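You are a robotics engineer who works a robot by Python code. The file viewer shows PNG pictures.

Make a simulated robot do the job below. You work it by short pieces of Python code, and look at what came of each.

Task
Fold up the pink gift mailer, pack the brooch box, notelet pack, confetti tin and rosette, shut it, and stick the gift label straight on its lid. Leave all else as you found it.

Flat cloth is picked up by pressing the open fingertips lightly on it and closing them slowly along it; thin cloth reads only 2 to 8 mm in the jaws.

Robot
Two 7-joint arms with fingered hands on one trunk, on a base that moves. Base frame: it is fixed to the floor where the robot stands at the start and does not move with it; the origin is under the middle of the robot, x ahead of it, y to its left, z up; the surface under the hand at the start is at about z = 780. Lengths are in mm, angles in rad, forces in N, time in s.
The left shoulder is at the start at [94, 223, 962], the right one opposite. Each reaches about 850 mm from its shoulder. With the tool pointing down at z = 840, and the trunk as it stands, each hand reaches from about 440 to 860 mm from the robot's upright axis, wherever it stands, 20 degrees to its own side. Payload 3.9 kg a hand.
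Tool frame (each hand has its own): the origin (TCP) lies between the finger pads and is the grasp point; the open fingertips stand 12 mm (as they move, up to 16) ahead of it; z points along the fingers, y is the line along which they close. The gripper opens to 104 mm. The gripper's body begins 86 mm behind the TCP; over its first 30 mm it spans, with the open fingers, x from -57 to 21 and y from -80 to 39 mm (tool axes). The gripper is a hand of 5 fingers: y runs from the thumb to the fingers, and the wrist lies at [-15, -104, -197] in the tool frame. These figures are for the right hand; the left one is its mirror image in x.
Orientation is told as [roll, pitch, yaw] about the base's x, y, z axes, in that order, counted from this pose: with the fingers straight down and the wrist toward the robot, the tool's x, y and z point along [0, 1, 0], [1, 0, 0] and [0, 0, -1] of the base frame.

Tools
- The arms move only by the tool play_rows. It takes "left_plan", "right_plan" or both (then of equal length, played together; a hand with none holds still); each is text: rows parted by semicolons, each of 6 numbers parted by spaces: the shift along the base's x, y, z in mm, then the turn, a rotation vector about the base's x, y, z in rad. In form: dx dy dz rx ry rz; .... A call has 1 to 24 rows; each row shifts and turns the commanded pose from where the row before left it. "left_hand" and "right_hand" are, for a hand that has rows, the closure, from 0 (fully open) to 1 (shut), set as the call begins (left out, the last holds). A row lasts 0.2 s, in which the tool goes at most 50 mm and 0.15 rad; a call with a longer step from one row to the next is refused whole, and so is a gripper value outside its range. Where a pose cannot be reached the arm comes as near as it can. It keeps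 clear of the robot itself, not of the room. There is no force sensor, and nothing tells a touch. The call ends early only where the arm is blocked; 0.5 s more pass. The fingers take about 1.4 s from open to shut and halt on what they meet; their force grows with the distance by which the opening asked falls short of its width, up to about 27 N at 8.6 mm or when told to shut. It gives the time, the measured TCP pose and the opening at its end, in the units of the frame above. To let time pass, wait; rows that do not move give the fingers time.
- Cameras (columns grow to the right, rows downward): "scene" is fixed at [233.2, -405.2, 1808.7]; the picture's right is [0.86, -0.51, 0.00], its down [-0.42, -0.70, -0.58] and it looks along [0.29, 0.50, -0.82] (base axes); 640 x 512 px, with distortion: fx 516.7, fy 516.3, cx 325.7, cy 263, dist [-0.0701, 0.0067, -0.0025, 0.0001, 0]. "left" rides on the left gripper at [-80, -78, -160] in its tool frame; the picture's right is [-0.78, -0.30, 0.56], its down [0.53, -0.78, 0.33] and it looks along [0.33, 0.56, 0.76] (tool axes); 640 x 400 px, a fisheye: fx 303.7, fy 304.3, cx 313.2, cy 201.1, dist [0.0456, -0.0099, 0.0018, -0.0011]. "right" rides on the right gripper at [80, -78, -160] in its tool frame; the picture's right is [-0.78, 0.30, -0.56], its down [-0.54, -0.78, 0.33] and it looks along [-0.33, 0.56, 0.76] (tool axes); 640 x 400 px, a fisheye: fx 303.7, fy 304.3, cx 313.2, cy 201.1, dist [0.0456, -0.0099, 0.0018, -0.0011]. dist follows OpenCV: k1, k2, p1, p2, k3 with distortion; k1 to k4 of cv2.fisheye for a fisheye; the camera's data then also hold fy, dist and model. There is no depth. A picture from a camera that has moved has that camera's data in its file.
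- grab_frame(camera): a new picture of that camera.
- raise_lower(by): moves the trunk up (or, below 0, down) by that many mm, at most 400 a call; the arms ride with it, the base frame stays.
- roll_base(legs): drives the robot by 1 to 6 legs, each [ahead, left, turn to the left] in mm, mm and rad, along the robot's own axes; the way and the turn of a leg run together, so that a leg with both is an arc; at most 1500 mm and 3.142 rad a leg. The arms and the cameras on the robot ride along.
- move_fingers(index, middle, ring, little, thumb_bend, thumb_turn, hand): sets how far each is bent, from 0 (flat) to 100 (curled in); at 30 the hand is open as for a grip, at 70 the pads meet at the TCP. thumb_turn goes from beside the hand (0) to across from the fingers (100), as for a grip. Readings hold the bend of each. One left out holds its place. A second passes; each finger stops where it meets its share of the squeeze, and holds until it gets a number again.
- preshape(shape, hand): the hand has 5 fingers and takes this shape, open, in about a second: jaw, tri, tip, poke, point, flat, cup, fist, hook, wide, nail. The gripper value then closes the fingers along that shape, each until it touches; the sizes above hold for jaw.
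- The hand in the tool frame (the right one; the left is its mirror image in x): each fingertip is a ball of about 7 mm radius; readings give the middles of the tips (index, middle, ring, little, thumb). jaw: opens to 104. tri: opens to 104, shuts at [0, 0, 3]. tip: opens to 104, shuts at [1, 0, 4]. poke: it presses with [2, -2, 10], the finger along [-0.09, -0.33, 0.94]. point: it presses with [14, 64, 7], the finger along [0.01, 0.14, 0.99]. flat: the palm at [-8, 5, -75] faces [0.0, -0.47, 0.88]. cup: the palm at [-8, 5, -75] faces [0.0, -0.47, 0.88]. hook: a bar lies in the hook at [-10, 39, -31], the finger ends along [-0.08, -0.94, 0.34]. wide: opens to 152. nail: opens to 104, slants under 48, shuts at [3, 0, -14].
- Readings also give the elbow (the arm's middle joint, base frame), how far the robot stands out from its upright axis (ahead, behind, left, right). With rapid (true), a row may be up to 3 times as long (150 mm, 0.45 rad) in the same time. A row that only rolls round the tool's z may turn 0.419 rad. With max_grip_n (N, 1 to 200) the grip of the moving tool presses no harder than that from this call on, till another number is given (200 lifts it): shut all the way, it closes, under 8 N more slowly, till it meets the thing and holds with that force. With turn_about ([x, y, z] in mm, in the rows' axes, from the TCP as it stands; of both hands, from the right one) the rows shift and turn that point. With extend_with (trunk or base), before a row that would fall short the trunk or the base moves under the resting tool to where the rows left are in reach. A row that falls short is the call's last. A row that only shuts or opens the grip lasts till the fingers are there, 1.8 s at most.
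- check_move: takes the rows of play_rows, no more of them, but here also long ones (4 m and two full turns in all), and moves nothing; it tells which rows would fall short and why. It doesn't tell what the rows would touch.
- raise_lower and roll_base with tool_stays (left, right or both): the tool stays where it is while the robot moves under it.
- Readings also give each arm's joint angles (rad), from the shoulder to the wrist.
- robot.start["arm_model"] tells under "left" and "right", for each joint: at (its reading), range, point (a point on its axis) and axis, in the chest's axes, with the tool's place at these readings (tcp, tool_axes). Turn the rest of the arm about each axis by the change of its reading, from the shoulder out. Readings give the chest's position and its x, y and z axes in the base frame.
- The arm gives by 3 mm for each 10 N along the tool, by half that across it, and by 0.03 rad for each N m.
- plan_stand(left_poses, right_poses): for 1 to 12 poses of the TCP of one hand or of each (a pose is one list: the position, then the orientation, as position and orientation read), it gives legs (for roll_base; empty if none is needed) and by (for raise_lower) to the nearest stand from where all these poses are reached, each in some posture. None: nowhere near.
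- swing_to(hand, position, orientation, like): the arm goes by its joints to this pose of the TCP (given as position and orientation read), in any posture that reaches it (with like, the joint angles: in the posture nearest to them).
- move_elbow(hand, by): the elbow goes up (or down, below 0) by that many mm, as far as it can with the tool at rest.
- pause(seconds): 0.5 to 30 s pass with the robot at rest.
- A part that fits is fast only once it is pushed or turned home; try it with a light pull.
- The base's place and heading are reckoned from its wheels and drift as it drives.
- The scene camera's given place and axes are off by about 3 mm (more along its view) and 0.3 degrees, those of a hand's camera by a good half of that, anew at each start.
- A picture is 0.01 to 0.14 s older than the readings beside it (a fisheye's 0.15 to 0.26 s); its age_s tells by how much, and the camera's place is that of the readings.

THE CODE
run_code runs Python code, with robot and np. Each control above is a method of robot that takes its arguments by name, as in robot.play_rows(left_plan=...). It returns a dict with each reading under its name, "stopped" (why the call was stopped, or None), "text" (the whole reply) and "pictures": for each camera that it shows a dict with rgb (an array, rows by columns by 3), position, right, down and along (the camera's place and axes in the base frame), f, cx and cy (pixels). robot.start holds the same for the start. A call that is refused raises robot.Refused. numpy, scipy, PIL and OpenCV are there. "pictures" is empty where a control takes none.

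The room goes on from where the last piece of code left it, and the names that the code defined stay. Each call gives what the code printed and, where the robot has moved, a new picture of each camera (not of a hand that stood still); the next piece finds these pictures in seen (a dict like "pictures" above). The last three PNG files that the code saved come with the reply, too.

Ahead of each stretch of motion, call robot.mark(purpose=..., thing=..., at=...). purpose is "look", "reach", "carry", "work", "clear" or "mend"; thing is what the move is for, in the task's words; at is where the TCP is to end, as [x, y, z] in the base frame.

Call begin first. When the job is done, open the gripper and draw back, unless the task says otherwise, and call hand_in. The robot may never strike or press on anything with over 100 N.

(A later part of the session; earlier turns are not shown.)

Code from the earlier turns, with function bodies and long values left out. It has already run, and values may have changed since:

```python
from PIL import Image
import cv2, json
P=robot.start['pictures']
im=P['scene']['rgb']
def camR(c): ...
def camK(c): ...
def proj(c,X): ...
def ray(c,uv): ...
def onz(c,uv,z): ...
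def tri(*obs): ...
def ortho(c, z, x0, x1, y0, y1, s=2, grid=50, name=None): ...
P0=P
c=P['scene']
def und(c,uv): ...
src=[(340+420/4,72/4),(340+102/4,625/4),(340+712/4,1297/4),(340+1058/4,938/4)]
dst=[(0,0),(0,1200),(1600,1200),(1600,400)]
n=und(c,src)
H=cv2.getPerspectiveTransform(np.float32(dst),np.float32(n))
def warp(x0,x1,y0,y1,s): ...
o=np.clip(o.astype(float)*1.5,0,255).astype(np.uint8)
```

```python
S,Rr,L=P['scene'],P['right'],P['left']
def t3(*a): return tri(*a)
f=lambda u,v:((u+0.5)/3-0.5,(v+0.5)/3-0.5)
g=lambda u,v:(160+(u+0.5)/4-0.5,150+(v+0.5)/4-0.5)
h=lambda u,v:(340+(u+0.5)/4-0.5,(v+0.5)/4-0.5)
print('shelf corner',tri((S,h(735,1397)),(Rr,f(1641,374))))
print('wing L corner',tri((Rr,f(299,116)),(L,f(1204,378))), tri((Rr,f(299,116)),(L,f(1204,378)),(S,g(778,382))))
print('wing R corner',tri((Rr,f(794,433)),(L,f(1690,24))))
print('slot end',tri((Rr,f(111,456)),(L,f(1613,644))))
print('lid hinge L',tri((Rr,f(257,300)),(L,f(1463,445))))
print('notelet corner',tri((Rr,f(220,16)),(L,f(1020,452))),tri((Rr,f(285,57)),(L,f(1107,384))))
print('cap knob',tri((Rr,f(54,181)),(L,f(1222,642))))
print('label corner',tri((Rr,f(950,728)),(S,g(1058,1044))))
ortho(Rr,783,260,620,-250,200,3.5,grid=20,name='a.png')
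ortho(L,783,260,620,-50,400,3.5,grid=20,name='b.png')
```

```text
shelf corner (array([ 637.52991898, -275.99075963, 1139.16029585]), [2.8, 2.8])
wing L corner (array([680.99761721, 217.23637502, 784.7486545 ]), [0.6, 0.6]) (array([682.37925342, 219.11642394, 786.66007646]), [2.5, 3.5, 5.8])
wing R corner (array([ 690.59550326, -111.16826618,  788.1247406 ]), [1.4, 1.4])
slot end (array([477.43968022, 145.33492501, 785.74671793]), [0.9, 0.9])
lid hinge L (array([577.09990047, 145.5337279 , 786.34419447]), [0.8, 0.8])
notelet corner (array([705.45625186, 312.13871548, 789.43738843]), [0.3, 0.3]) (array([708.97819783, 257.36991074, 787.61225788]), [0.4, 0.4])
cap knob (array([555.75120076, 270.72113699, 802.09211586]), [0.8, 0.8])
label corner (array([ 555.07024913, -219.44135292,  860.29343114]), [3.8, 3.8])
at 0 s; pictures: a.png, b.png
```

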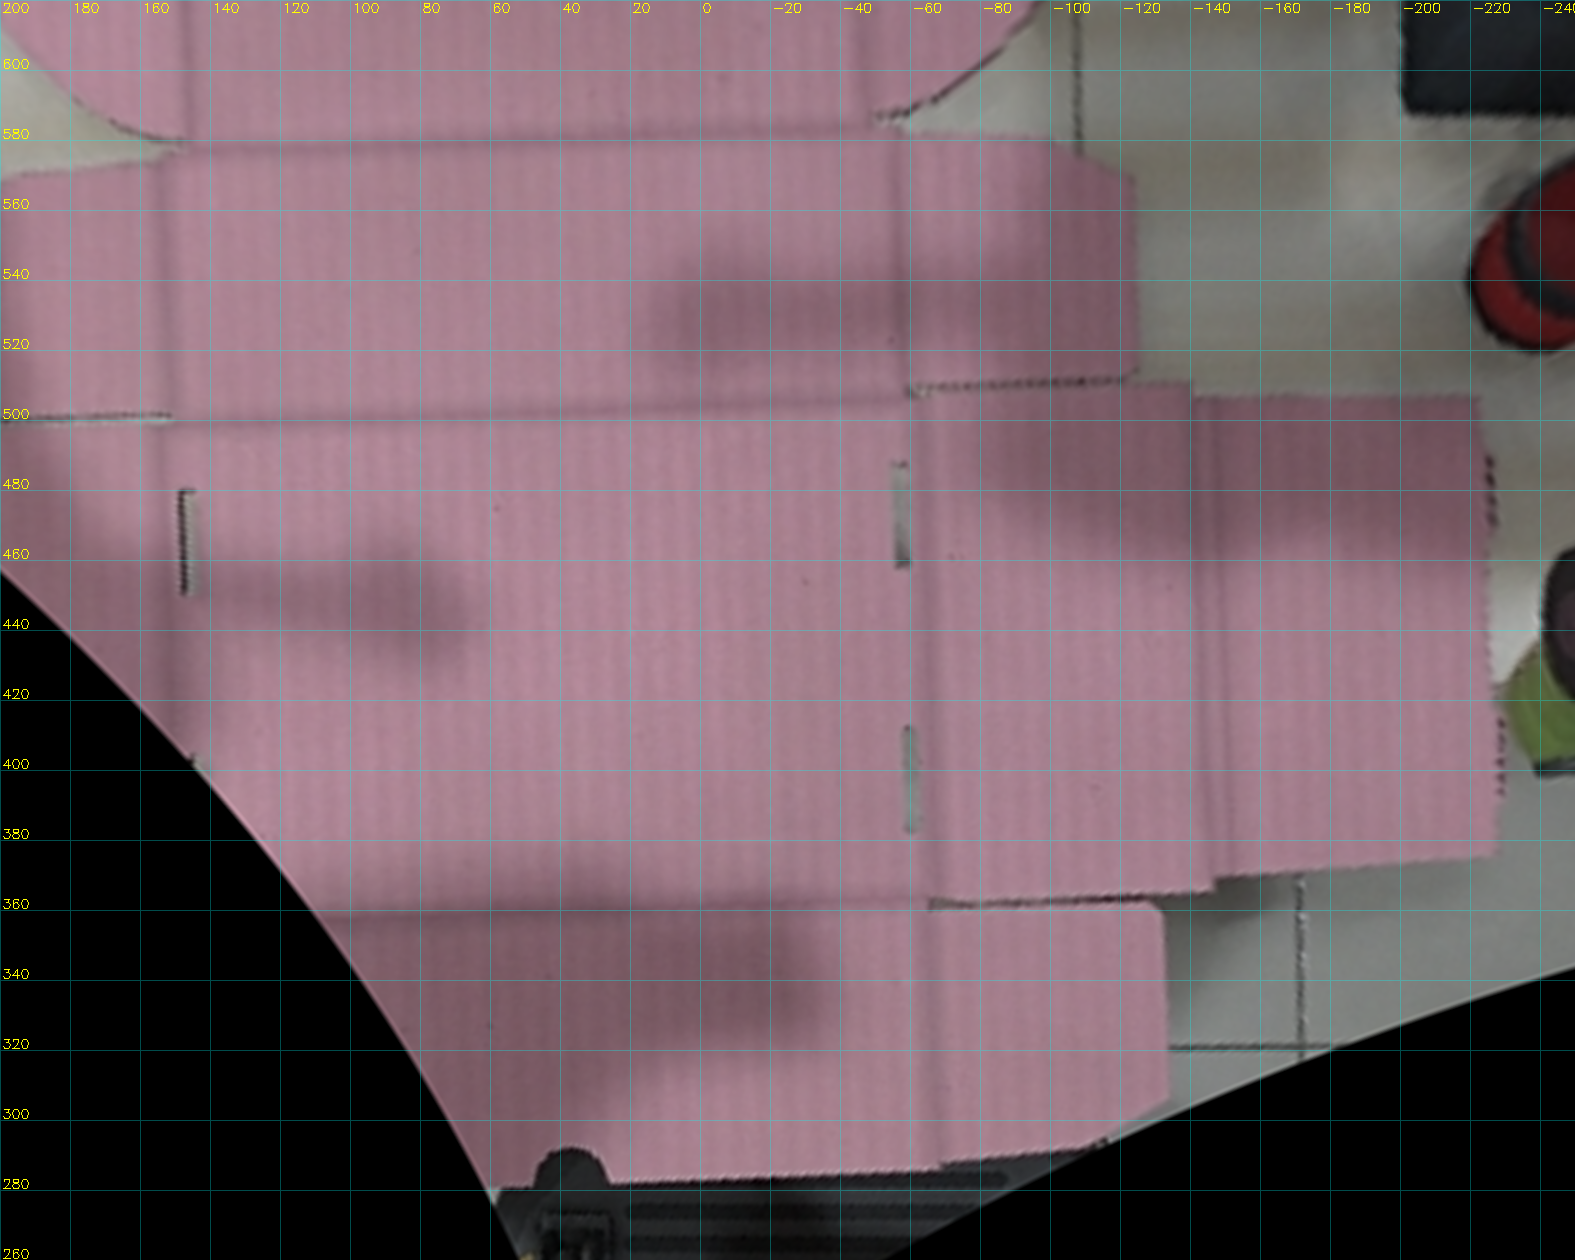

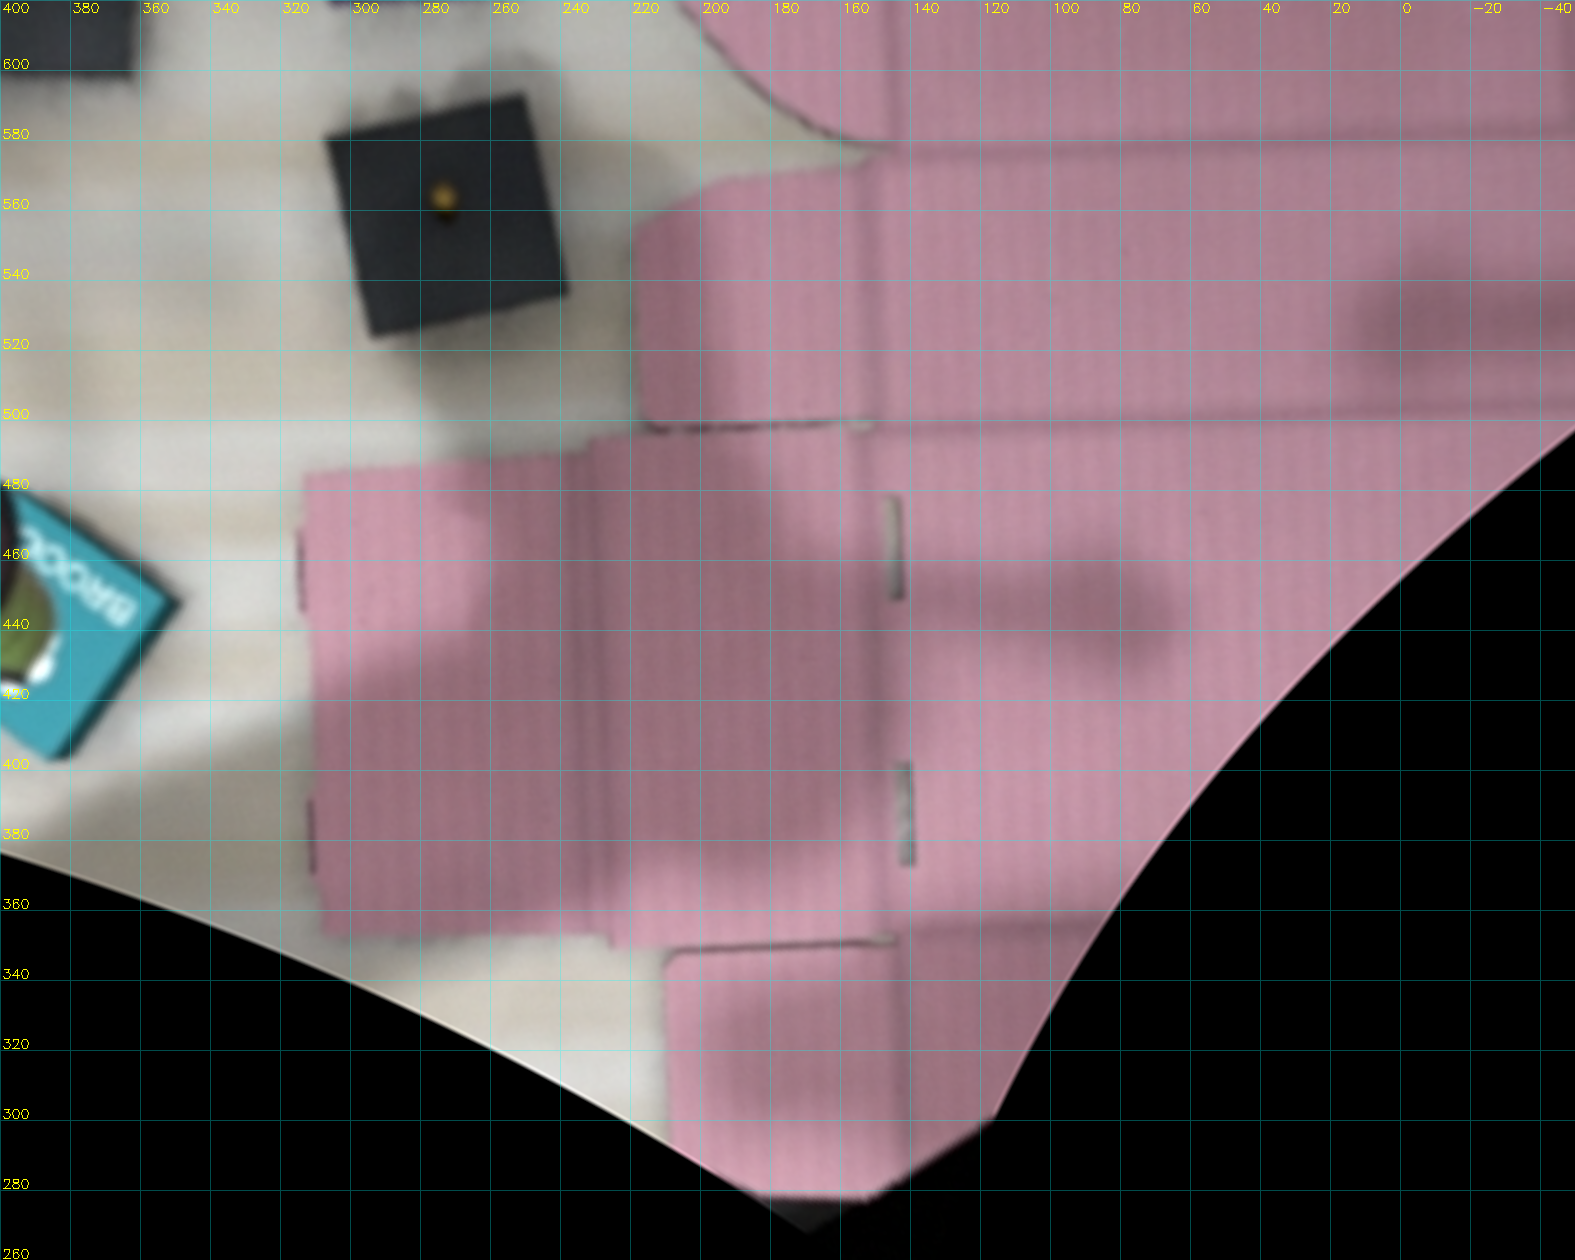

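```python
from scipy.spatial.transform import Rotation as Rot, Slerp
from scipy.optimize import least_squares
AM=robot.start['arm_model']
R0=np.array([[0,1,0],[1,0,0],[0,0,-1]],float).T   # columns: tool axes in base
def Rori(o): return Rot.from_euler('xyz',o).as_matrix()@R0
def oriR(R): return Rot.from_matrix(R@R0.T).as_euler('xyz')
def Rx(d): return Rot.from_euler('x',d,degrees=True).as_matrix()
def Ry(d): return Rot.from_euler('y',d,degrees=True).as_matrix()
def Rz(d): return Rot.from_euler('z',d,degrees=True).as_matrix()
def rod(a,t):
    K=np.array([[0,-a[2],a[1]],[a[2],0,-a[0]],[-a[1],a[0],0]]); return np.eye(3)+np.sin(t)*K+(1-np.cos(t))*K@K
ARM={}
for s in AM:
    m=AM[s]; ax=np.array(m['axis']); ax/=np.linalg.norm(ax,axis=1,keepdims=True)
    U,_,V=np.linalg.svd(np.array(m['tool_axes']).T)
    ARM[s]=dict(at=np.array(m['at']),rg=np.array(m['range']),p=np.array(m['point']),ax=ax,tcp=np.array(m['tcp']),R=U@V)
def fk(s,q,chest):
    a=ARM[s]; R=chest[1].copy(); t=np.array(chest[0],float); pts=[];axs=[]
    for i in range(7):
        pts.append(R@a['p'][i]+t); axs.append(R@a['ax'][i])
        Ri=rod(a['ax'][i],q[i]-a['at'][i]); t=t+R@(a['p'][i]-Ri@a['p'][i]); R=R@Ri
    return R@a['tcp']+t,R@a['R'],np.array(pts),np.array(axs)
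def ik(s,p,R,chest,q0,it=80,w=0.02):
    a=ARM[s]; q=np.array(q0,float); lo,hi=a['rg'][:,0]+0.02,a['rg'][:,1]-0.02; mid=(lo+hi)/2
    for k in range(it):
        pp,RR,pts,axs=fk(s,q,chest)
        e=np.r_[(p-pp)/300,Rot.from_matrix(R@RR.T).as_rotvec()]
        if np.linalg.norm(e)<3e-4: break
        J=np.r_[np.cross(axs,pp-pts).T/300,axs.T]
        n=np.linalg.norm(e); e=e*min(1,0.4/n)
        free=np.ones(7)
        for _ in range(3):
            Jf=J*free; dq=Jf.T@np.linalg.solve(Jf@Jf.T+1e-3*np.eye(6),e)
            bad=((q<=lo+1e-6)&(dq<0))|((q>=hi-1e-6)&(dq>0))
            if not (bad&(free>0)).any(): break
            free[bad]=0
        q=np.clip(q+dq,lo,hi)
    pp,RR,pts,axs=fk(s,q,chest)
    return q,np.linalg.norm(p-pp),np.degrees(np.linalg.norm(Rot.from_matrix(R@RR.T).as_rotvec())),pts
st=robot.start
def chest_of(r): return (np.array(r['chest position']),np.array(r['chest axes']).T)
for s in ['left','right']:
    p,R,pts,_=fk(s,st[s+'_joint angles'],chest_of(st)); print(s,p.round(1),oriR(R).round(3),pts.round(0).tolist())
def mk(yaw=0,pitch=0,roll=0):
    # pitch>0 : fingers tilt forward (away from wrist); yaw about z
    return Rz(yaw)@Rx(roll)@Ry(-pitch)@R0
def pose6(p,R): return [float(v) for v in list(p)+list(oriR(R))]
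print(robot.plan_stand(left_poses=[pose6([340,100,790],mk(-45)),pose6([340,100,790],mk(-90)),pose6([430,60,790],mk(-30))],right_poses=[pose6([340,-60,820],mk(90)),pose6([200,0,780],mk(30,30))]))
```

```text
left [483.5 310.9 970.9] [-0.     0.    -0.001] [[94.0, 153.0, 962.0], [94.0, 222.0, 962.0], [145.0, 305.0, 950.0], [278.0, 493.0, 936.0], [320.0, 448.0, 1014.0], [379.0, 326.0, 1168.0], [412.0, 326.0, 1124.0]]
right [ 452.5 -141.1 1009. ] [ 0.     0.    -0.002] [[94.0, -154.0, 962.0], [94.0, -224.0, 962.0], [168.0, -285.0, 984.0], [348.0, -414.0, 1047.0], [359.0, -334.0, 1105.0], [348.0, -156.0, 1206.0], [381.0, -156.0, 1162.0]]
{'stopped': None, 'text': 'legs: [[-75.0, 0.0, 0.0]]\nby: 200.0', 'legs': [[-75.0, 0.0, 0.0]], 'by': 200.0, 'pictures': {}}
at 0 s; pictures: scene
```

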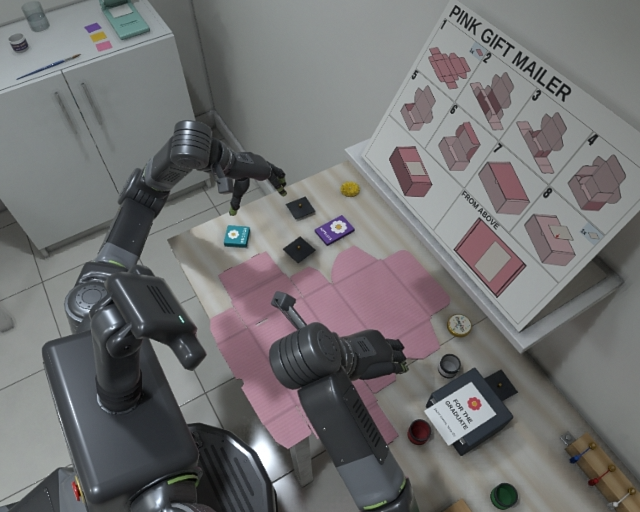

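```python
rng=np.random.default_rng(0)
def best_ik(s,p,R,chest,seeds=None,n=4):
    a=ARM[s]; out=None
    seeds=list(seeds) if seeds is not None else [a['at']]
    for i in range(n): seeds.append(np.clip(a['at']+rng.normal(0,0.6,7),a['rg'][:,0]+.05,a['rg'][:,1]-.05))
    for q0 in seeds:
        q,e,ea,pts=ik(s,np.array(p,float),R,chest,q0,it=60)
        if out is None or e+ea*5<out[1]+out[2]*5: out=(q,e,ea,pts)
        if e<0.5 and ea<0.2: break
    return out
tests=[('left',[340,100,790],mk(-45)),('left',[340,100,790],mk(-90)),('left',[340,50,790],mk(0)),('left',[340,150,820],mk(-90)),('left',[340,230,800],mk(-90,30)),('left',[280,260,770],mk(0,30)),
('right',[340,-60,820],mk(90)),('right',[340,-150,800],mk(90,30)),('right',[200,0,780],mk(0,30)),('right',[200,0,780],mk(45,30)),('right',[270,0,840],mk(0,0)),('right',[450,-50,820],mk(90,30)),('right',[450,-50,860],mk(120,20)),('right',[420,0,1000],mk(90,30)),
('left',[772,385,790],mk(0)),('left',[772,385,790],mk(0,20)),('right',[765,-88,790],mk(0)),('right',[560,-260,860],mk(0,70)),('right',[330,10,870],mk(0,70))]
for back in [100,170,240]:
  for up,pit in [(120,15),(200,13),(280,10)]:
    ch=(np.array([57.8-back,0,973.4+up]),Ry(pit))
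    print(back,up,' '.join('%3.0f'%(lambda o:o[1]+o[2]*3)(best_ik(s,p,R,ch,n=2)) for s,p,R in tests))
```

```text
100 120   0   0   0   0   0  16  52   0  54  54   0   0   0   0 221  42 239   0 112
100 200   0   0   0   0   0   0  27   0  52  59   0   0   0   0 162 212 206  47 133
100 280   0   0   0   0   0   0  11   0  55  64   0   0   0   0 134 125 194  45 148
170 120   0   0   0   0   0   0  57   0   4  22   0   0   0   0 157 113 204  41  70
170 200   0   0   0   0   0   0  38   0  13  32   0   0  17   0 350 133 421  41  96
170 280   0   0   0   0   0   0  21   0  32   0   0   0  38   0 194 148 301  36 115
240 120   0   0   0   0   0   0  56   0   0   0   0   0 219   0 220 177 431  35  40
240 200   0   0   0   0   0   0   0   0   0   9   0  26 195   0 235 242 526  32  71
240 280   0   0   0   0   0   0   0   0  29  16   0  81 224   0 280 224 382  18 105
at 0 s; pictures: none, as the robot has not moved
```

```python
def at_pt(p,R,loc): return np.array(p,float)-R@np.array(loc,float)
FT=[-11,106,-19]
tests=[('left',[449,140,794],mk(-75)),('left',[419,140,794],mk(-75)),
('right',at_pt([240,10,765],mk(45,25),FT),mk(45,25)),('right',at_pt([350,10,840],mk(45,15),FT),mk(45,15)),
('right',[325,10,840],mk(0,0)),('right',[290,10,840],mk(0,0)),('right',[440,10,935],mk(0,-25)),
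('left',at_pt([560,140,800],mk(-75,0),[11,106,-19]),mk(-75,0)),('left',at_pt([400,140,930],mk(-75,0),[11,106,-19]),mk(-75,0))]
for back in [100,130,160]:
  for up,pit in [(120,15),(180,13),(240,12)]:
    ch=(np.array([57.8-back,45,973.4+up]),Ry(pit))
    res=[best_ik(s,p,R,ch,n=6) for s,p,R in tests]
    print(back,up,' '.join('%3.0f'%(o[1]+o[2]*3) for o in res),' q6',' '.join('%5.2f'%o[0][5] for o in res))
print(res[2][0].round(2),res[2][3].round(0))
```

```text
100 120   0   0  36  19   0   0   0   0   0  q6 -1.33 -1.33  0.38  1.10  1.81  1.88  1.77 -1.38 -1.55
100 180   0   0  44   0   0   0   0   0   0  q6 -1.21 -1.20  0.22  0.81  1.73  1.81  1.67 -1.27 -1.42
100 240   0   0  48   0   0   0   0   0   0  q6 -1.09 -1.08  0.06  0.69  1.63  1.71  1.58 -1.18 -1.30
130 120   0   0  23   0   0   0   0   0   0  q6 -1.33 -1.33  0.43  0.84  1.75  1.82  1.74 -1.38 -1.57
130 180   0   0   0   0   0   0   0   0   0  q6 -1.21 -1.21 -0.27  0.74  1.66  1.74  1.65 -1.29 -1.44
130 240   0   0  37   0   0   0   0   0   0  q6 -1.10 -1.09  0.09  0.65  1.57  1.64  1.55 -1.20 -1.32
160 120   0   0  11   0   0   0   0   0   0  q6 -1.33 -1.33  0.47  0.80  1.69  1.76  1.71 -1.39 -1.58
160 180   0   0  21   0   0   0   0   0   0  q6 -1.22 -1.21  0.29  0.68  1.60  1.67  1.62 -1.29 -1.46
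160 240   0   0  26   0   0   0   0   0   0  q6 -1.11 -1.10  0.12  0.60  1.50  1.58  1.52 -1.21 -1.34
[-0.02  0.8  -0.78  1.93 -2.84  0.12 -2.98] [[ -66. -109. 1206.]
 [ -66. -179. 1206.]
 [ -81. -249. 1139.]
 [-105. -403.  969.]
 [ -46. -344.  916.]
 [  77. -198.  841.]
 [ 109. -162.  814.]]
at 0 s; pictures: none, as the robot has not moved
```

```python
ortho(P['scene'],0,-1200,900,-700,2000,0.5,grid=200,name='a.png')
print(onz(S,[(0,511),(0,322),(320,511)],0))
```

```text
[[-5.63149819e+02  3.69911587e+02 -2.27373675e-13]
 [-4.12978609e+02  1.10910603e+03  0.00000000e+00]
 [ 3.63120643e+02 -1.48820124e+02  0.00000000e+00]]
at 0 s; pictures: a.png
```

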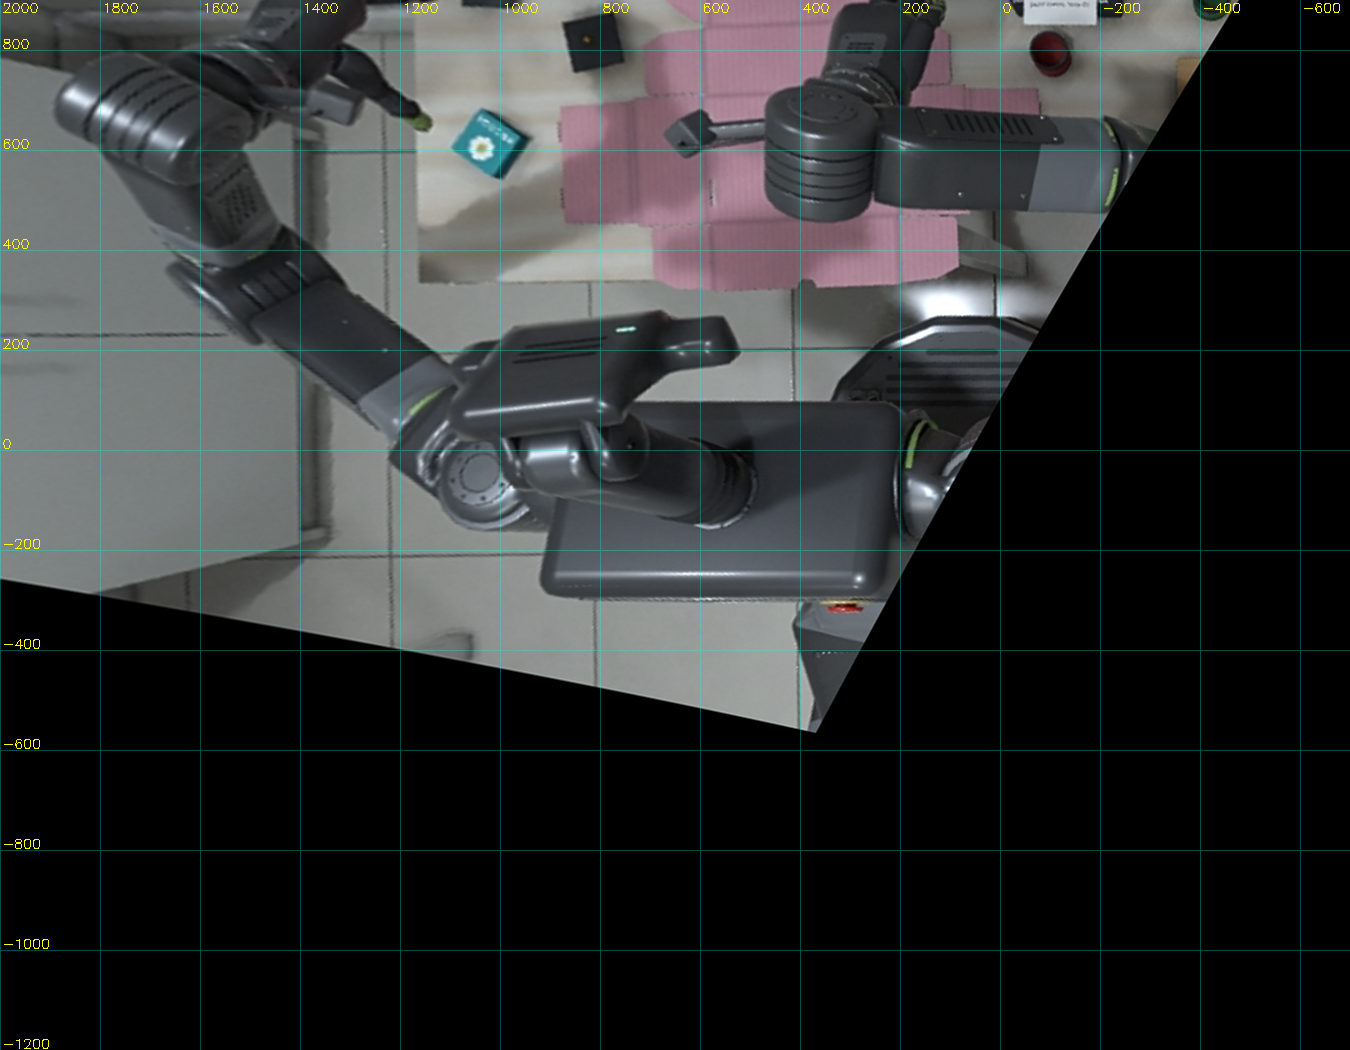

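```python
LAST=dict(robot.start)
def upd(r):
    for k,v in r.items():
        if k not in('pictures',): LAST[k]=v
    return r
def show(r=None,sides=('left','right')):
    r=r or LAST
    print('stopped:',r.get('stopped'),'t',r.get('clock'))
    for s in sides:
        if s+'_position' in r: print(s,r[s+'_position'],r[s+'_orientation'],'gap',r.get(s+'_finger_gap'),'q',r.get(s+'_joint angles'),'elb',r.get(s+'_elbow'))
robot.mark(purpose='reach',thing='pink gift mailer',at=[346,358,969])
r=upd(robot.roll_base(legs=[[-140,45,0]])); show(r)
r=upd(robot.raise_lower(by=170,tool_stays='both')); print(r['text'])
```

```text
stopped: None t 2.1
left [345.5, 358.1, 968.3] [-0.003, 0.003, 0.0] gap 103.7 q [1.635, 0.998, -0.473, 2.028, 1.285, -2.012, 0.716] elb [137.3, 536.9, 936.8]
right [314.8, -94.6, 1006.3] [-0.004, 0.004, 0.0] gap 103.6 q [2.15, 0.668, -0.983, 2.059, -1.672, 2.012, -1.857] elb [206.4, -370.9, 1047.4]
clock: 5.2
left_position: [344.6, 358.5, 966.8]
left_orientation: [-0.003, 0.003, 0.0]
left_finger_gap: 103.7
left_shape: jaw
left_bend: [30.0, 30.0, 30.0, 30.0, 30.0, 97.0]
left_fingertips: [[-6.2, 57.7, 3.0], [10.7, 58.9, 3.9], [28.4, 60.1, -0.9], [43.0, 56.6, -19.1], [-0.1, -58.6, 2.3]]
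left_joint angles: [0.932, 1.087, -0.667, 2.014, 0.974, -1.449, 0.7]
left_elbow: [22.3, 554.5, 1060.6]
right_position: [313.6, -95.6, 1005.9]
right_orientation: [-0.002, 0.004, -0.002]
right_finger_gap: 103.6
right_shape: jaw
right_bend: [30.0, 30.0, 30.0, 30.0, 30.0, 97.0]
right_fingertips: [[5.9, 57.7, 3.7], [-11.8, 58.8, 3.8], [-27.7, 58.8, -0.2], [-43.0, 57.1, -18.9], [-0.3, -59.3, 2.1]]
right_joint angles: [1.567, 0.785, -1.321, 2.15, -2.119, 1.609, -1.85]
right_elbow: [131.4, -393.6, 1142.8]
trunk travel left (down, up): [-270.0, 121.0]
robot x, y, heading: [-141.8, 44.4, 0.002]
stands out: [563.0, 384.0, 587.0, 510.0]
chest position: [-154.3, 46.7, 1155.7]
chest axes: [[0.9984, 0.0005, -0.056], [-0.0005, 1.0, -0.0007], [0.056, 0.0007, 0.9984]]
at 5 s; pictures: scene, right, left
```

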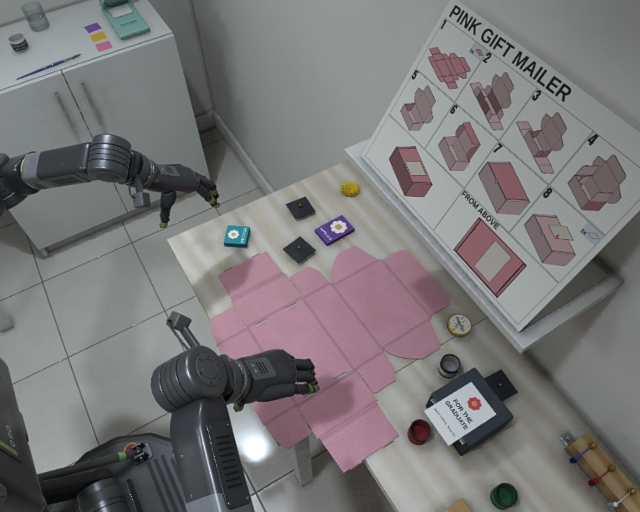

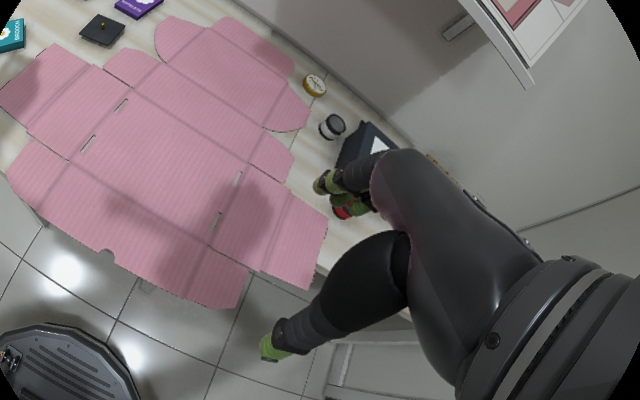

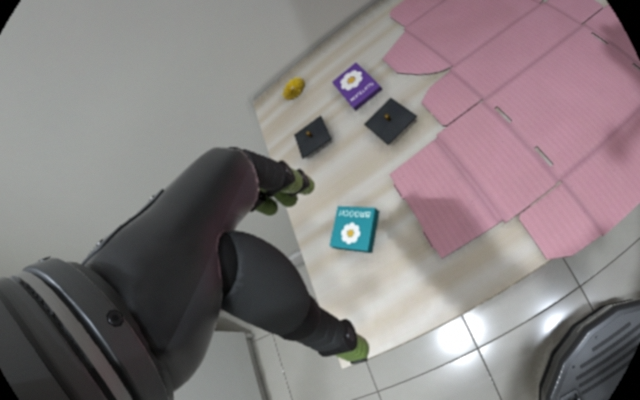

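```python
P1=dict(seen)
for k,n in [('scene','a'),('right','b'),('left','c')]:
    ortho(P1[k],783,250,850,-300,500,2,grid=50,name=n+'.png')
```

```text
at 5 s; pictures: a.png, b.png, c.png
```

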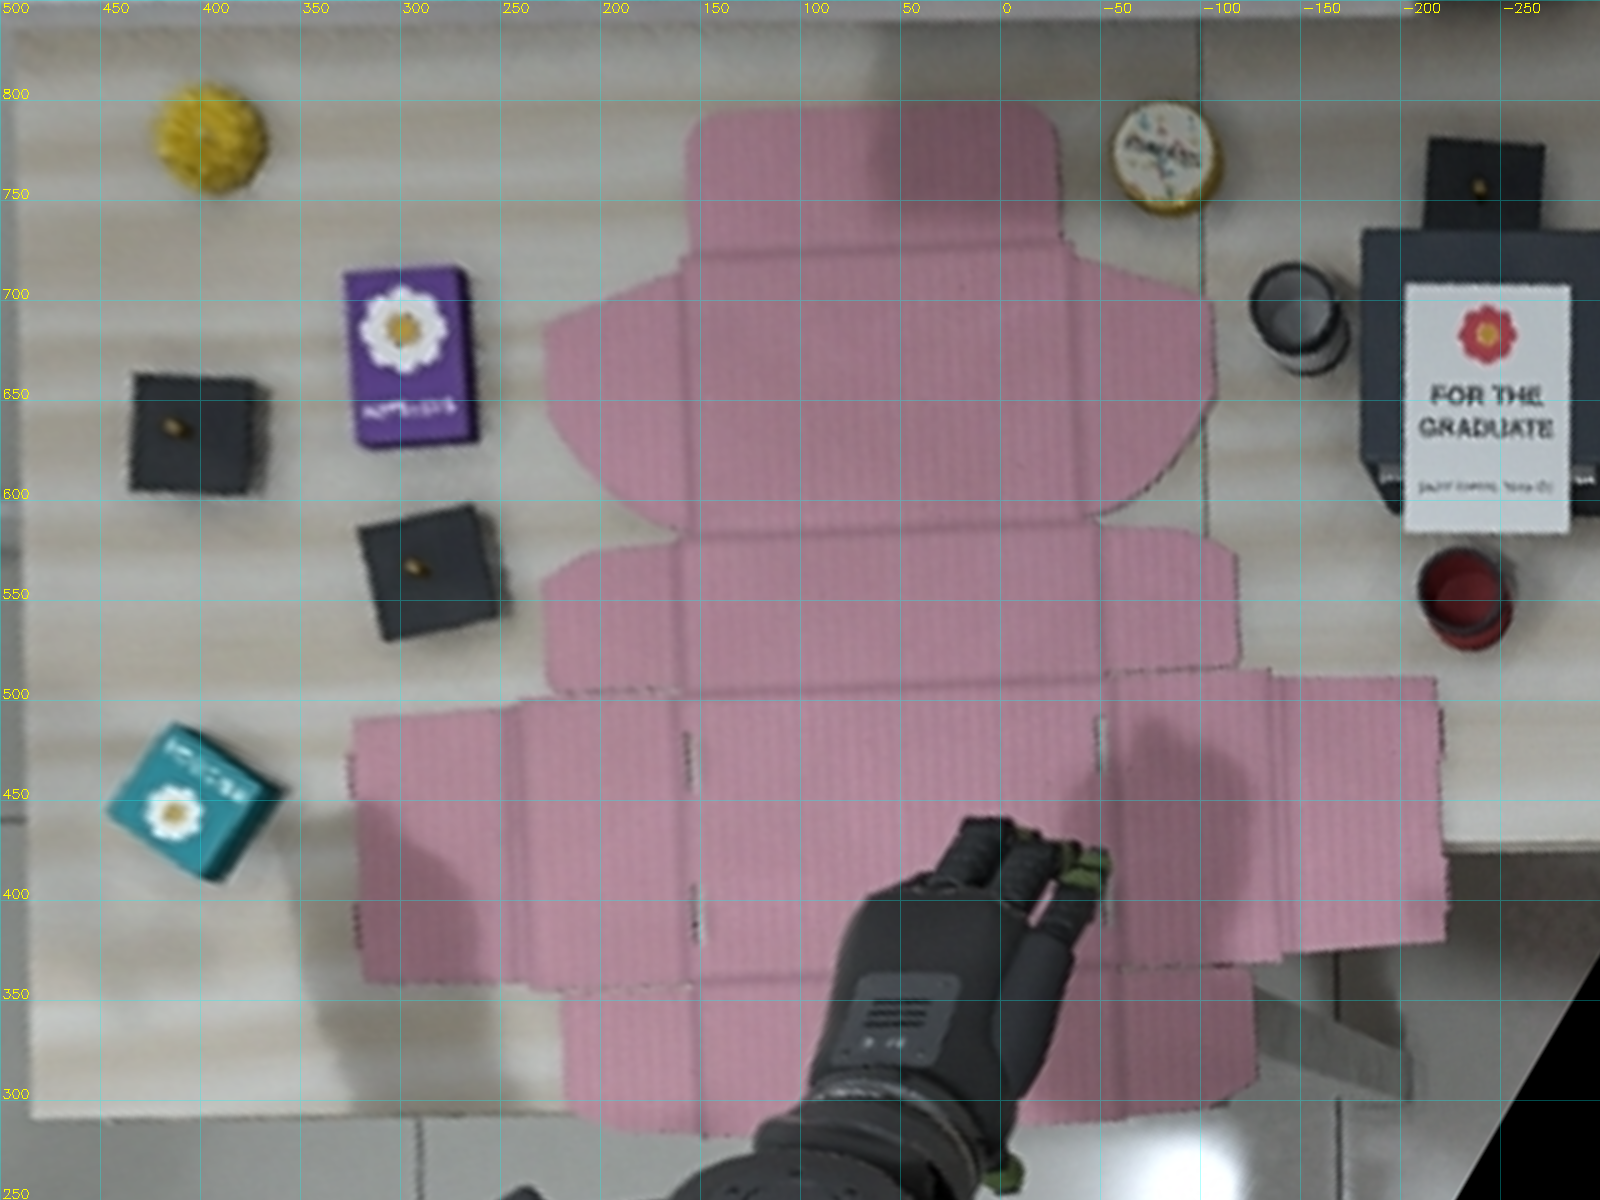

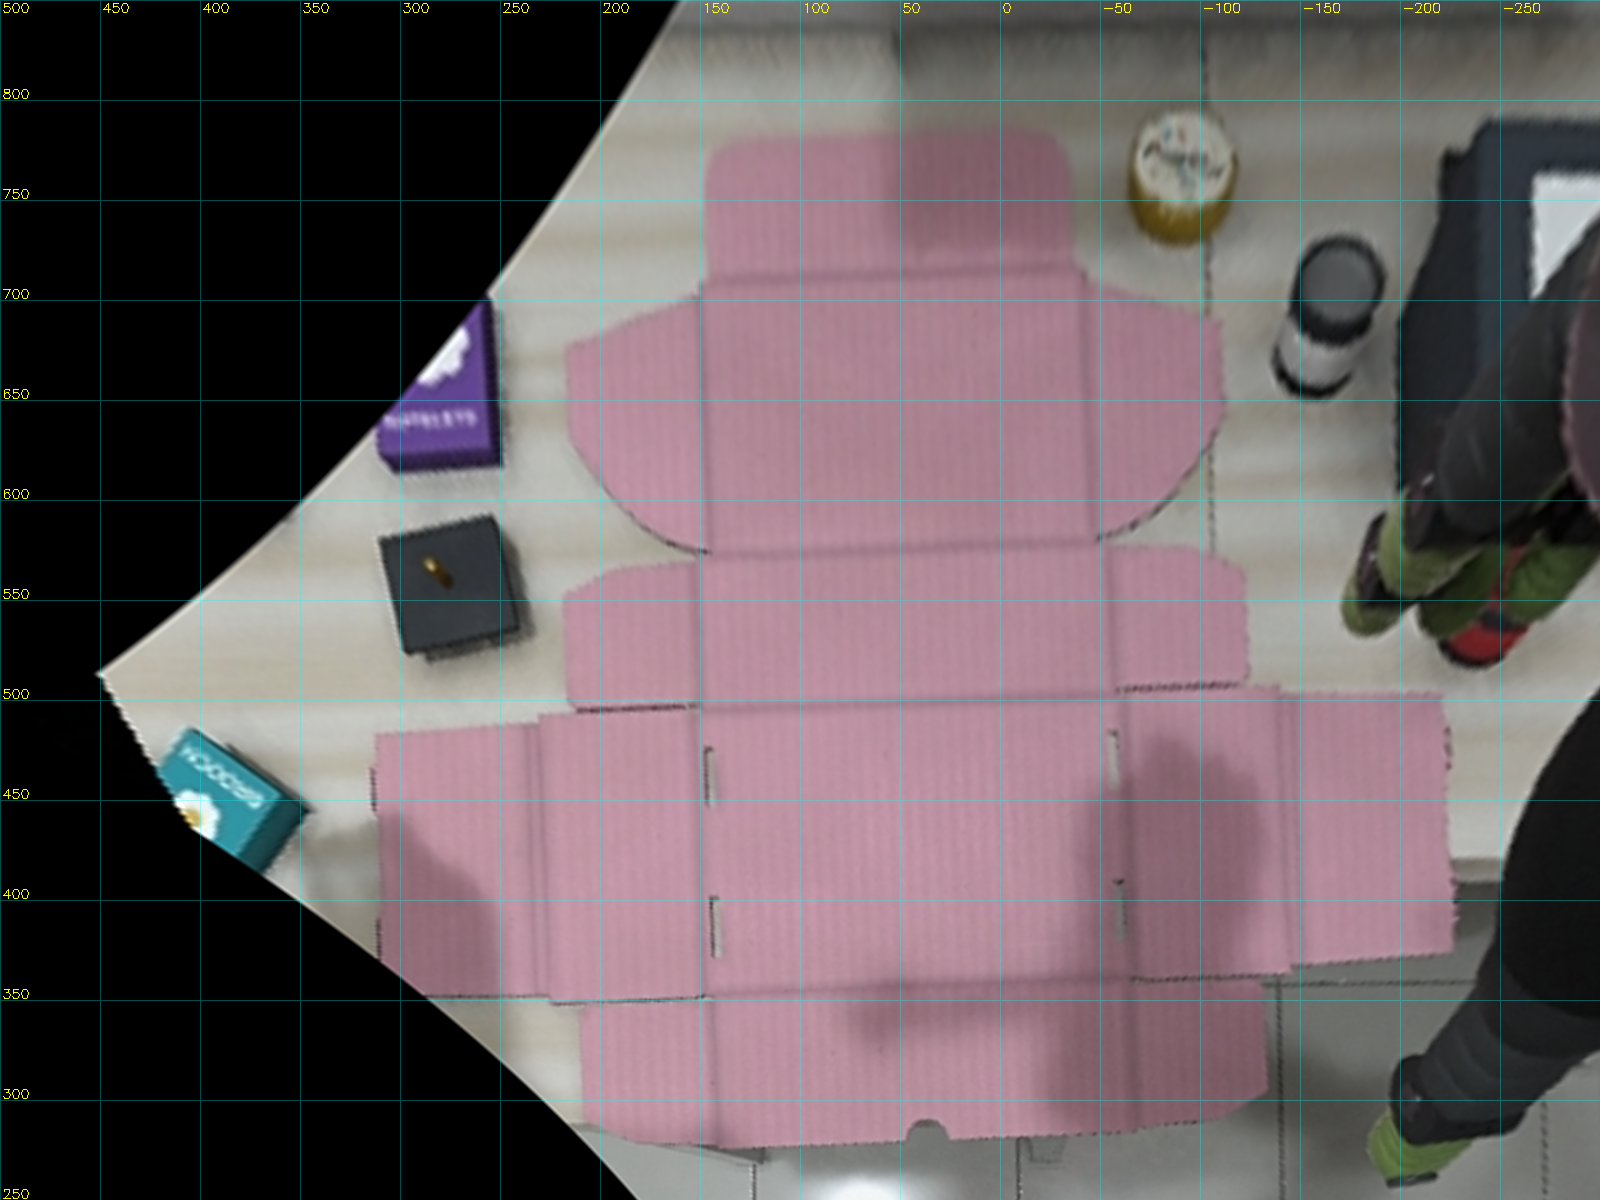

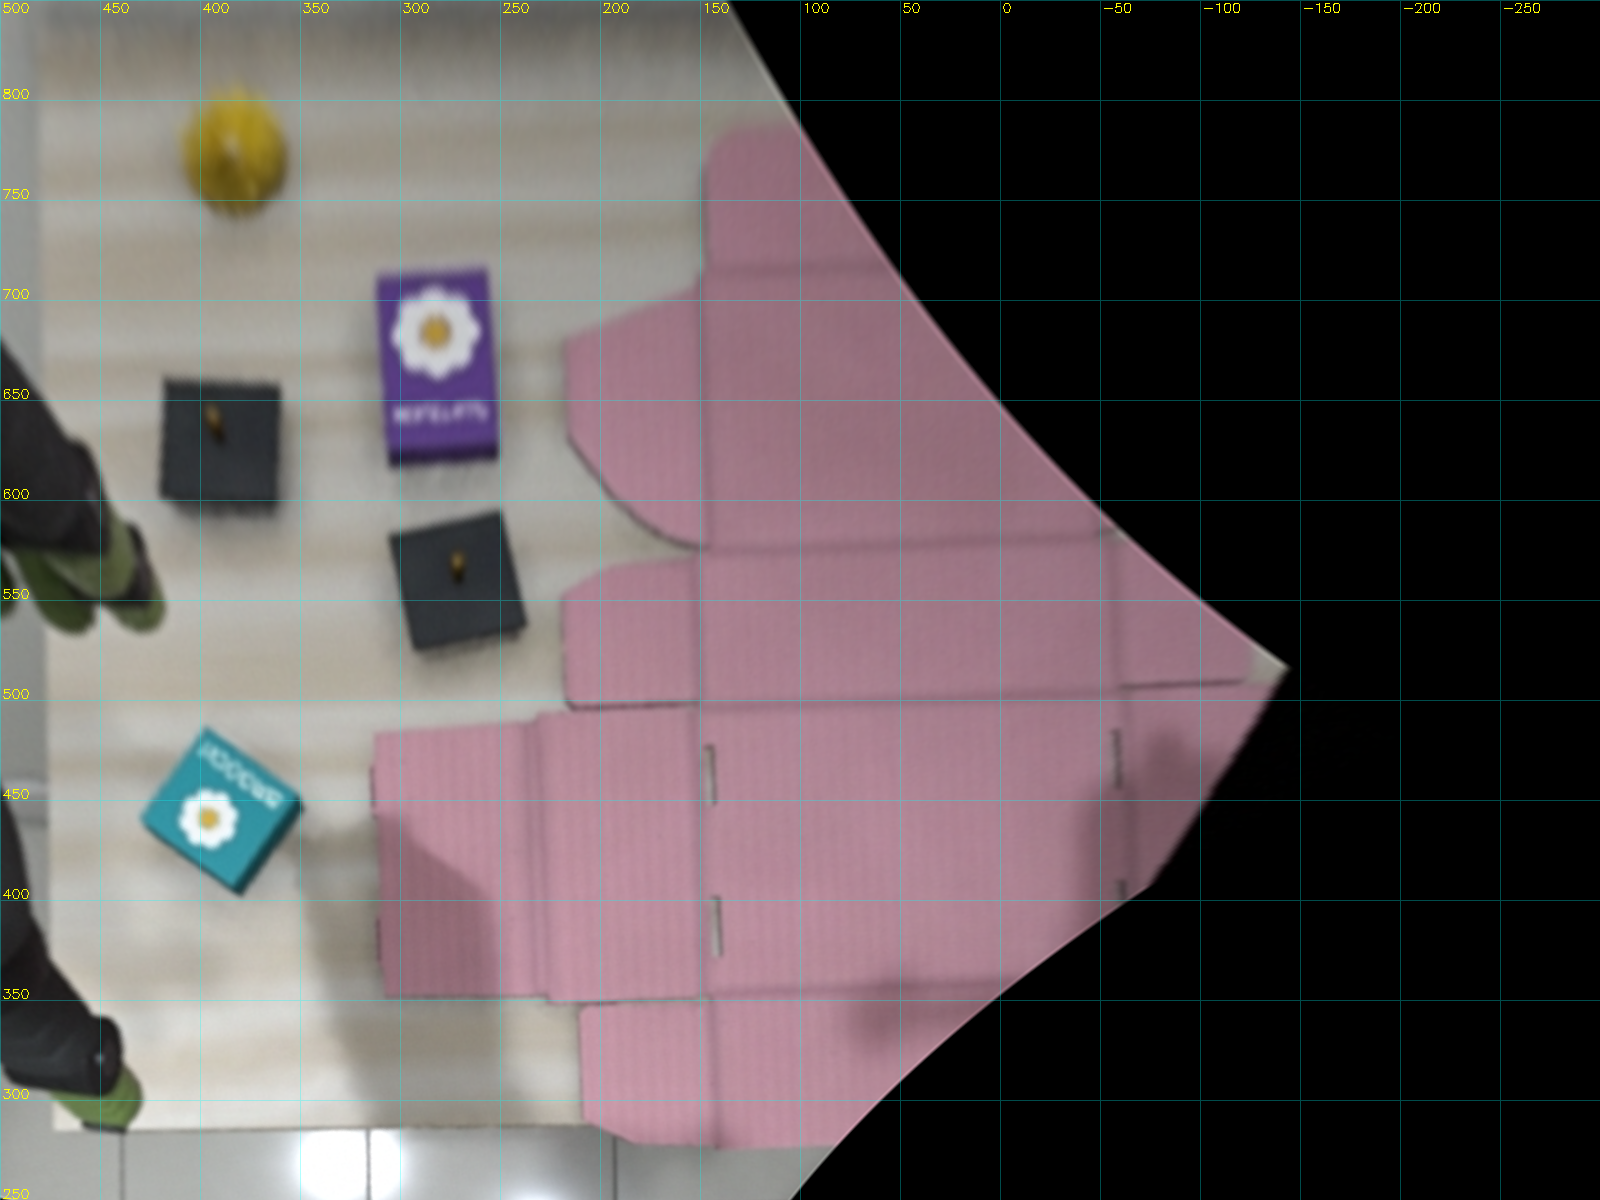

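```python
from scipy import ndimage as ndi
def pink(o):
    o=o.astype(np.float32); return np.clip(((o[...,0]-o[...,1])/(o.sum(-1)+30)*3-0.05)/0.2,0,1)
def patch(c,p,z,h=14,s=3):
    return pink(ortho(c,z,p[0]-h,p[0]+h,p[1]-h,p[1]+h,s,grid=0))
# features as seen in P1 right at z=783
F=[(483,312),(492,230),(349,225),(277,142),(306,-133),(375,-226),(503,-220),(507,-139),(566,-121),(691,-109),(713,-42),(779,-28),(775,141),(705,150),(677,217),(553,218),(462,145),(387,142),(471,-56),(287,37),(364,-145),(572,152),(580,-55)]
views={'R1':(P1['right'],(0,0)),'L1':(P1['left'],(1,0)),'R0':(P0['right'],(4,0)),'L0':(P0['left'],(3,0)),'S1':(P1['scene'],(9,9))}
OBS=[]
for i,p in enumerate(F):
    ref=patch(P1['right'],p,783,h=17 if i in(16,17,18) else 12); hh=17 if i in(16,17,18) else 12
    row=[]
    for k,(c,off) in views.items():
        q=np.array(p,float)+off; H_=hh+9
        uvc=proj(c,np.array([[q[0]+a,q[1]+b,783] for a in(-hh,hh) for b in(-hh,hh)]))
        if (uvc<2).any() or (uvc[:,0]>637).any() or (uvc[:,1]>c['rgb'].shape[0]-3).any() or (c['model']=='fisheye' and (np.hypot(uvc[:,0]-313,uvc[:,1]-201)>350).any()): continue
        big=patch(c,q,783,h=H_)
        m=cv2.matchTemplate(ndi.gaussian_filter(big,1.5),ndi.gaussian_filter(ref,1.5),cv2.TM_CCOEFF_NORMED)
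        _,mx,_,loc=cv2.minMaxLoc(m)
        if mx<(0.75 if i in(16,17,18) else 0.93): continue
        w=np.array([q[0]+9-loc[1]/3,q[1]+9-loc[0]/3,783])
        OBS.append((i,k,proj(c,w))); row.append('%s %.1f,%.1f'%(k,w[0]-p[0],w[1]-p[1]))
    print(i,p,' | '.join(row))
def adj(c,d,drift=None):
    c=dict(c); R=camR(c); dR=Rot.from_rotvec(d[3:6]).as_matrix()
    c['position']=np.array(c['position'])+R.T@d[:3]; R=dR@R
    if drift is not None:
        Q=Rot.from_rotvec([0,0,drift[2]]).as_matrix(); c['position']=Q@c['position']+[drift[0],drift[1],0]; R=R@Q.T
    c['right'],c['down'],c['along']=R
    return c
nF=len(F)
def unpack(x): return x[0:6],x[6:12],x[12:18],x[18:21],x[21],x[22:22+2*nF].reshape(-1,2),x[22+2*nF:].reshape(4,6)
def res(x):
    ds,dr,dl,drift,z,XY,e=unpack(x)
    C={'S1':adj(P1['scene'],ds),'R1':adj(P1['right'],dr+e[0]),'L1':adj(P1['left'],dl+e[1]),'R0':adj(P0['right'],dr+e[2],drift),'L0':adj(P0['left'],dl+e[3],drift)}
    out=[(proj(C[k],np.r_[XY[i],z])-uv)/0.5 for i,k,uv in OBS]
    pr=[ds/[3,3,6,.005,.005,.005],dr/[1.7,1.7,3,.003,.003,.003],dl/[1.7,1.7,3,.003,.003,.003],drift/[2,2,.003],[(z-782)/4],(e/[.5,.5,.5,.001,.001,.001]).ravel()]
    return np.concatenate(out+pr)
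x0=np.r_[np.zeros(21),782,np.array(F,float).ravel(),np.zeros(24)]
sol=least_squares(res,x0,loss='soft_l1',x_scale='jac')
ds,dr,dl,drift,zb,XY,e=unpack(sol.x)
np.set_printoptions(suppress=True,linewidth=170,precision=3)
print(ds,dr,dl,drift,zb,sep='\n'); print(np.sqrt(np.mean(sol.fun[:2*len(OBS)]**2))*0.5)
print((XY-np.array(F)).round(1).tolist())
cov=np.linalg.inv(sol.jac.T@sol.jac); print('sd z',np.sqrt(cov[21,21]))
```

```text
0 (483, 312) R1 0.0,0.0 | L1 1.0,0.7 | L0 2.3,1.0 | S1 7.3,11.0
1 (492, 230) R1 0.0,0.0 | L1 1.0,1.7 | L0 3.0,1.3 | S1 7.7,10.3
2 (349, 225) R1 0.0,0.0 | L1 0.0,1.3 | L0 1.0,0.7 | S1 7.0,9.7
3 (277, 142) R1 0.0,0.0 | L1 -0.3,0.3 | S1 6.3,7.3
4 (306, -133) R1 0.0,0.0 | S1 5.3,6.3
5 (375, -226) R1 0.0,0.0 | R0 2.0,-0.7 | S1 5.3,2.7
6 (503, -220) R1 0.0,0.0 | R0 3.3,-2.7 | S1 8.0,3.0
7 (507, -139) R1 0.0,0.0 | R0 3.7,-1.3 | S1 8.0,4.3
8 (566, -121) R1 0.0,0.0 | R0 4.0,-2.0 | S1 9.0,4.7
9 (691, -109) R1 0.0,0.0 | R0 5.0,-2.3 | L0 7.0,-5.3 | S1 11.3,4.3
10 (713, -42) R1 0.0,0.0 | R0 6.3,-0.7 | L0 7.7,-2.7 | S1 12.7,6.0
11 (779, -28) R1 0.0,0.0 | R0 7.7,-1.3 | S1 13.3,5.3
12 (775, 141) R1 0.0,0.0 | L1 7.0,-0.3 | R0 8.3,-0.3 | L0 9.7,-1.3 | S1 14.3,9.3
13 (705, 150) R1 0.0,0.0 | L1 4.0,1.7 | R0 6.7,0.7 | L0 7.0,0.7 | S1 12.3,9.0
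14 (677, 217) R1 0.0,0.0 | L1 3.7,1.0 | R0 6.7,1.3 | L0 6.0,1.0 | S1 11.3,10.7
15 (553, 218) R1 0.0,0.0 | L1 2.0,1.0 | R0 5.0,2.0 | L0 3.7,1.0 | S1 8.7,10.0
16 (462, 145) R1 0.0,0.0 | L1 0.7,0.7 | R0 4.3,0.7 | L0 3.3,0.0 | S1 8.0,8.7
17 (387, 142) R1 0.0,0.0 | L1 0.3,0.7 | L0 1.3,0.0 | S1 6.7,8.7
18 (471, -56) R1 0.0,0.0 | L1 1.0,0.0 | R0 3.7,-0.7 | S1 8.0,5.7
19 (287, 37) R1 0.0,0.0 | R0 0.3,0.7
20 (364, -145) R1 0.0,0.0 | R0 1.7,-1.3 | S1 6.0,5.0
21 (572, 152) R1 0.0,0.0 | L1 2.3,1.3 | R0 5.3,0.3 | L0 4.3,0.0 | S1 10.0,9.0
22 (580, -55) R1 0.0,0.0 | R0 4.3,-1.3 | L0 4.3,-3.0 | S1 9.7,5.3
[-0.883  0.812 -2.267  0.006 -0.001  0.001]
[-0.282  0.196 -1.586 -0.002 -0.005  0.   ]
[-0.085 -0.772  1.725  0.     0.001  0.001]
[-0.566 -0.312  0.001]
781.8358527729757
0.1876047200400106
[[3.0, 1.6], [3.6, 2.0], [2.0, 1.3], [1.7, 0.3], [1.5, -1.4], [2.2, -2.9], [4.4, -3.9], [4.4, -2.4], [5.3, -2.5], [7.6, -2.8], [8.6, -1.0], [9.8, -1.3], [9.8, 0.7], [7.7, 1.7], [6.7, 2.1], [4.5, 1.8], [3.8, 0.8], [2.4, 0.7], [3.9, -1.1], [0.7, -0.1], [2.0, -2.2], [5.3, 1.1], [5.5, -1.6]]
sd z 2.667350078338171
at 5 s; pictures: none, as the robot has not moved
```

```python
CAL={'scene':ds,'right':dr,'left':dl}
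def cal(k,c=None): return adj(c if c is not None else seen[k],CAL[k])
def orthoF(c,O,U,V,u0,u1,v0,v1,s=3,grid=20,name=None):
    us=np.arange(u1,u0,-1/s); vs=np.arange(v1,v0,-1/s)
    A,B=np.meshgrid(us,vs,indexing='ij')
    uv=proj(c,np.array(O)+A[...,None]*np.array(U)+B[...,None]*np.array(V)).astype(np.float32)
    o=np.ascontiguousarray(cv2.remap(c['rgb'],uv[...,0],uv[...,1],cv2.INTER_CUBIC))
    if grid:
        ov=o.copy()
        for x in np.arange(np.ceil(u0/grid)*grid,u1+1e-6,grid): r=int(round((u1-x)*s)); cv2.line(ov,(0,r),(o.shape[1],r),(0,255,255),1)
        for y in np.arange(np.ceil(v0/grid)*grid,v1+1e-6,grid): r=int(round((v1-y)*s)); cv2.line(ov,(r,0),(r,o.shape[0]),(0,255,255),1)
        o=cv2.addWeighted(ov,0.25,o,0.75,0)
        for x in np.arange(np.ceil(u0/grid)*grid,u1+1e-6,grid): cv2.putText(o,str(int(x)),(2,int((u1-x)*s)-2),0,0.42,(255,255,0),1)
        for y in np.arange(np.ceil(v0/grid)*grid,v1+1e-6,grid): cv2.putText(o,str(int(y)),(int((v1-y)*s)+2,12),0,0.42,(255,255,0),1)
    if name: Image.fromarray(o).save(name)
    return o
Q=Rz(2.45)
orthoF(cal('right',P1['right']),[431.9,42.8,781.8],Q[:,0],Q[:,1],-165,380,-290,290,s=2.8,name='a.png');
```

```text
at 5 s; pictures: a.png
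```

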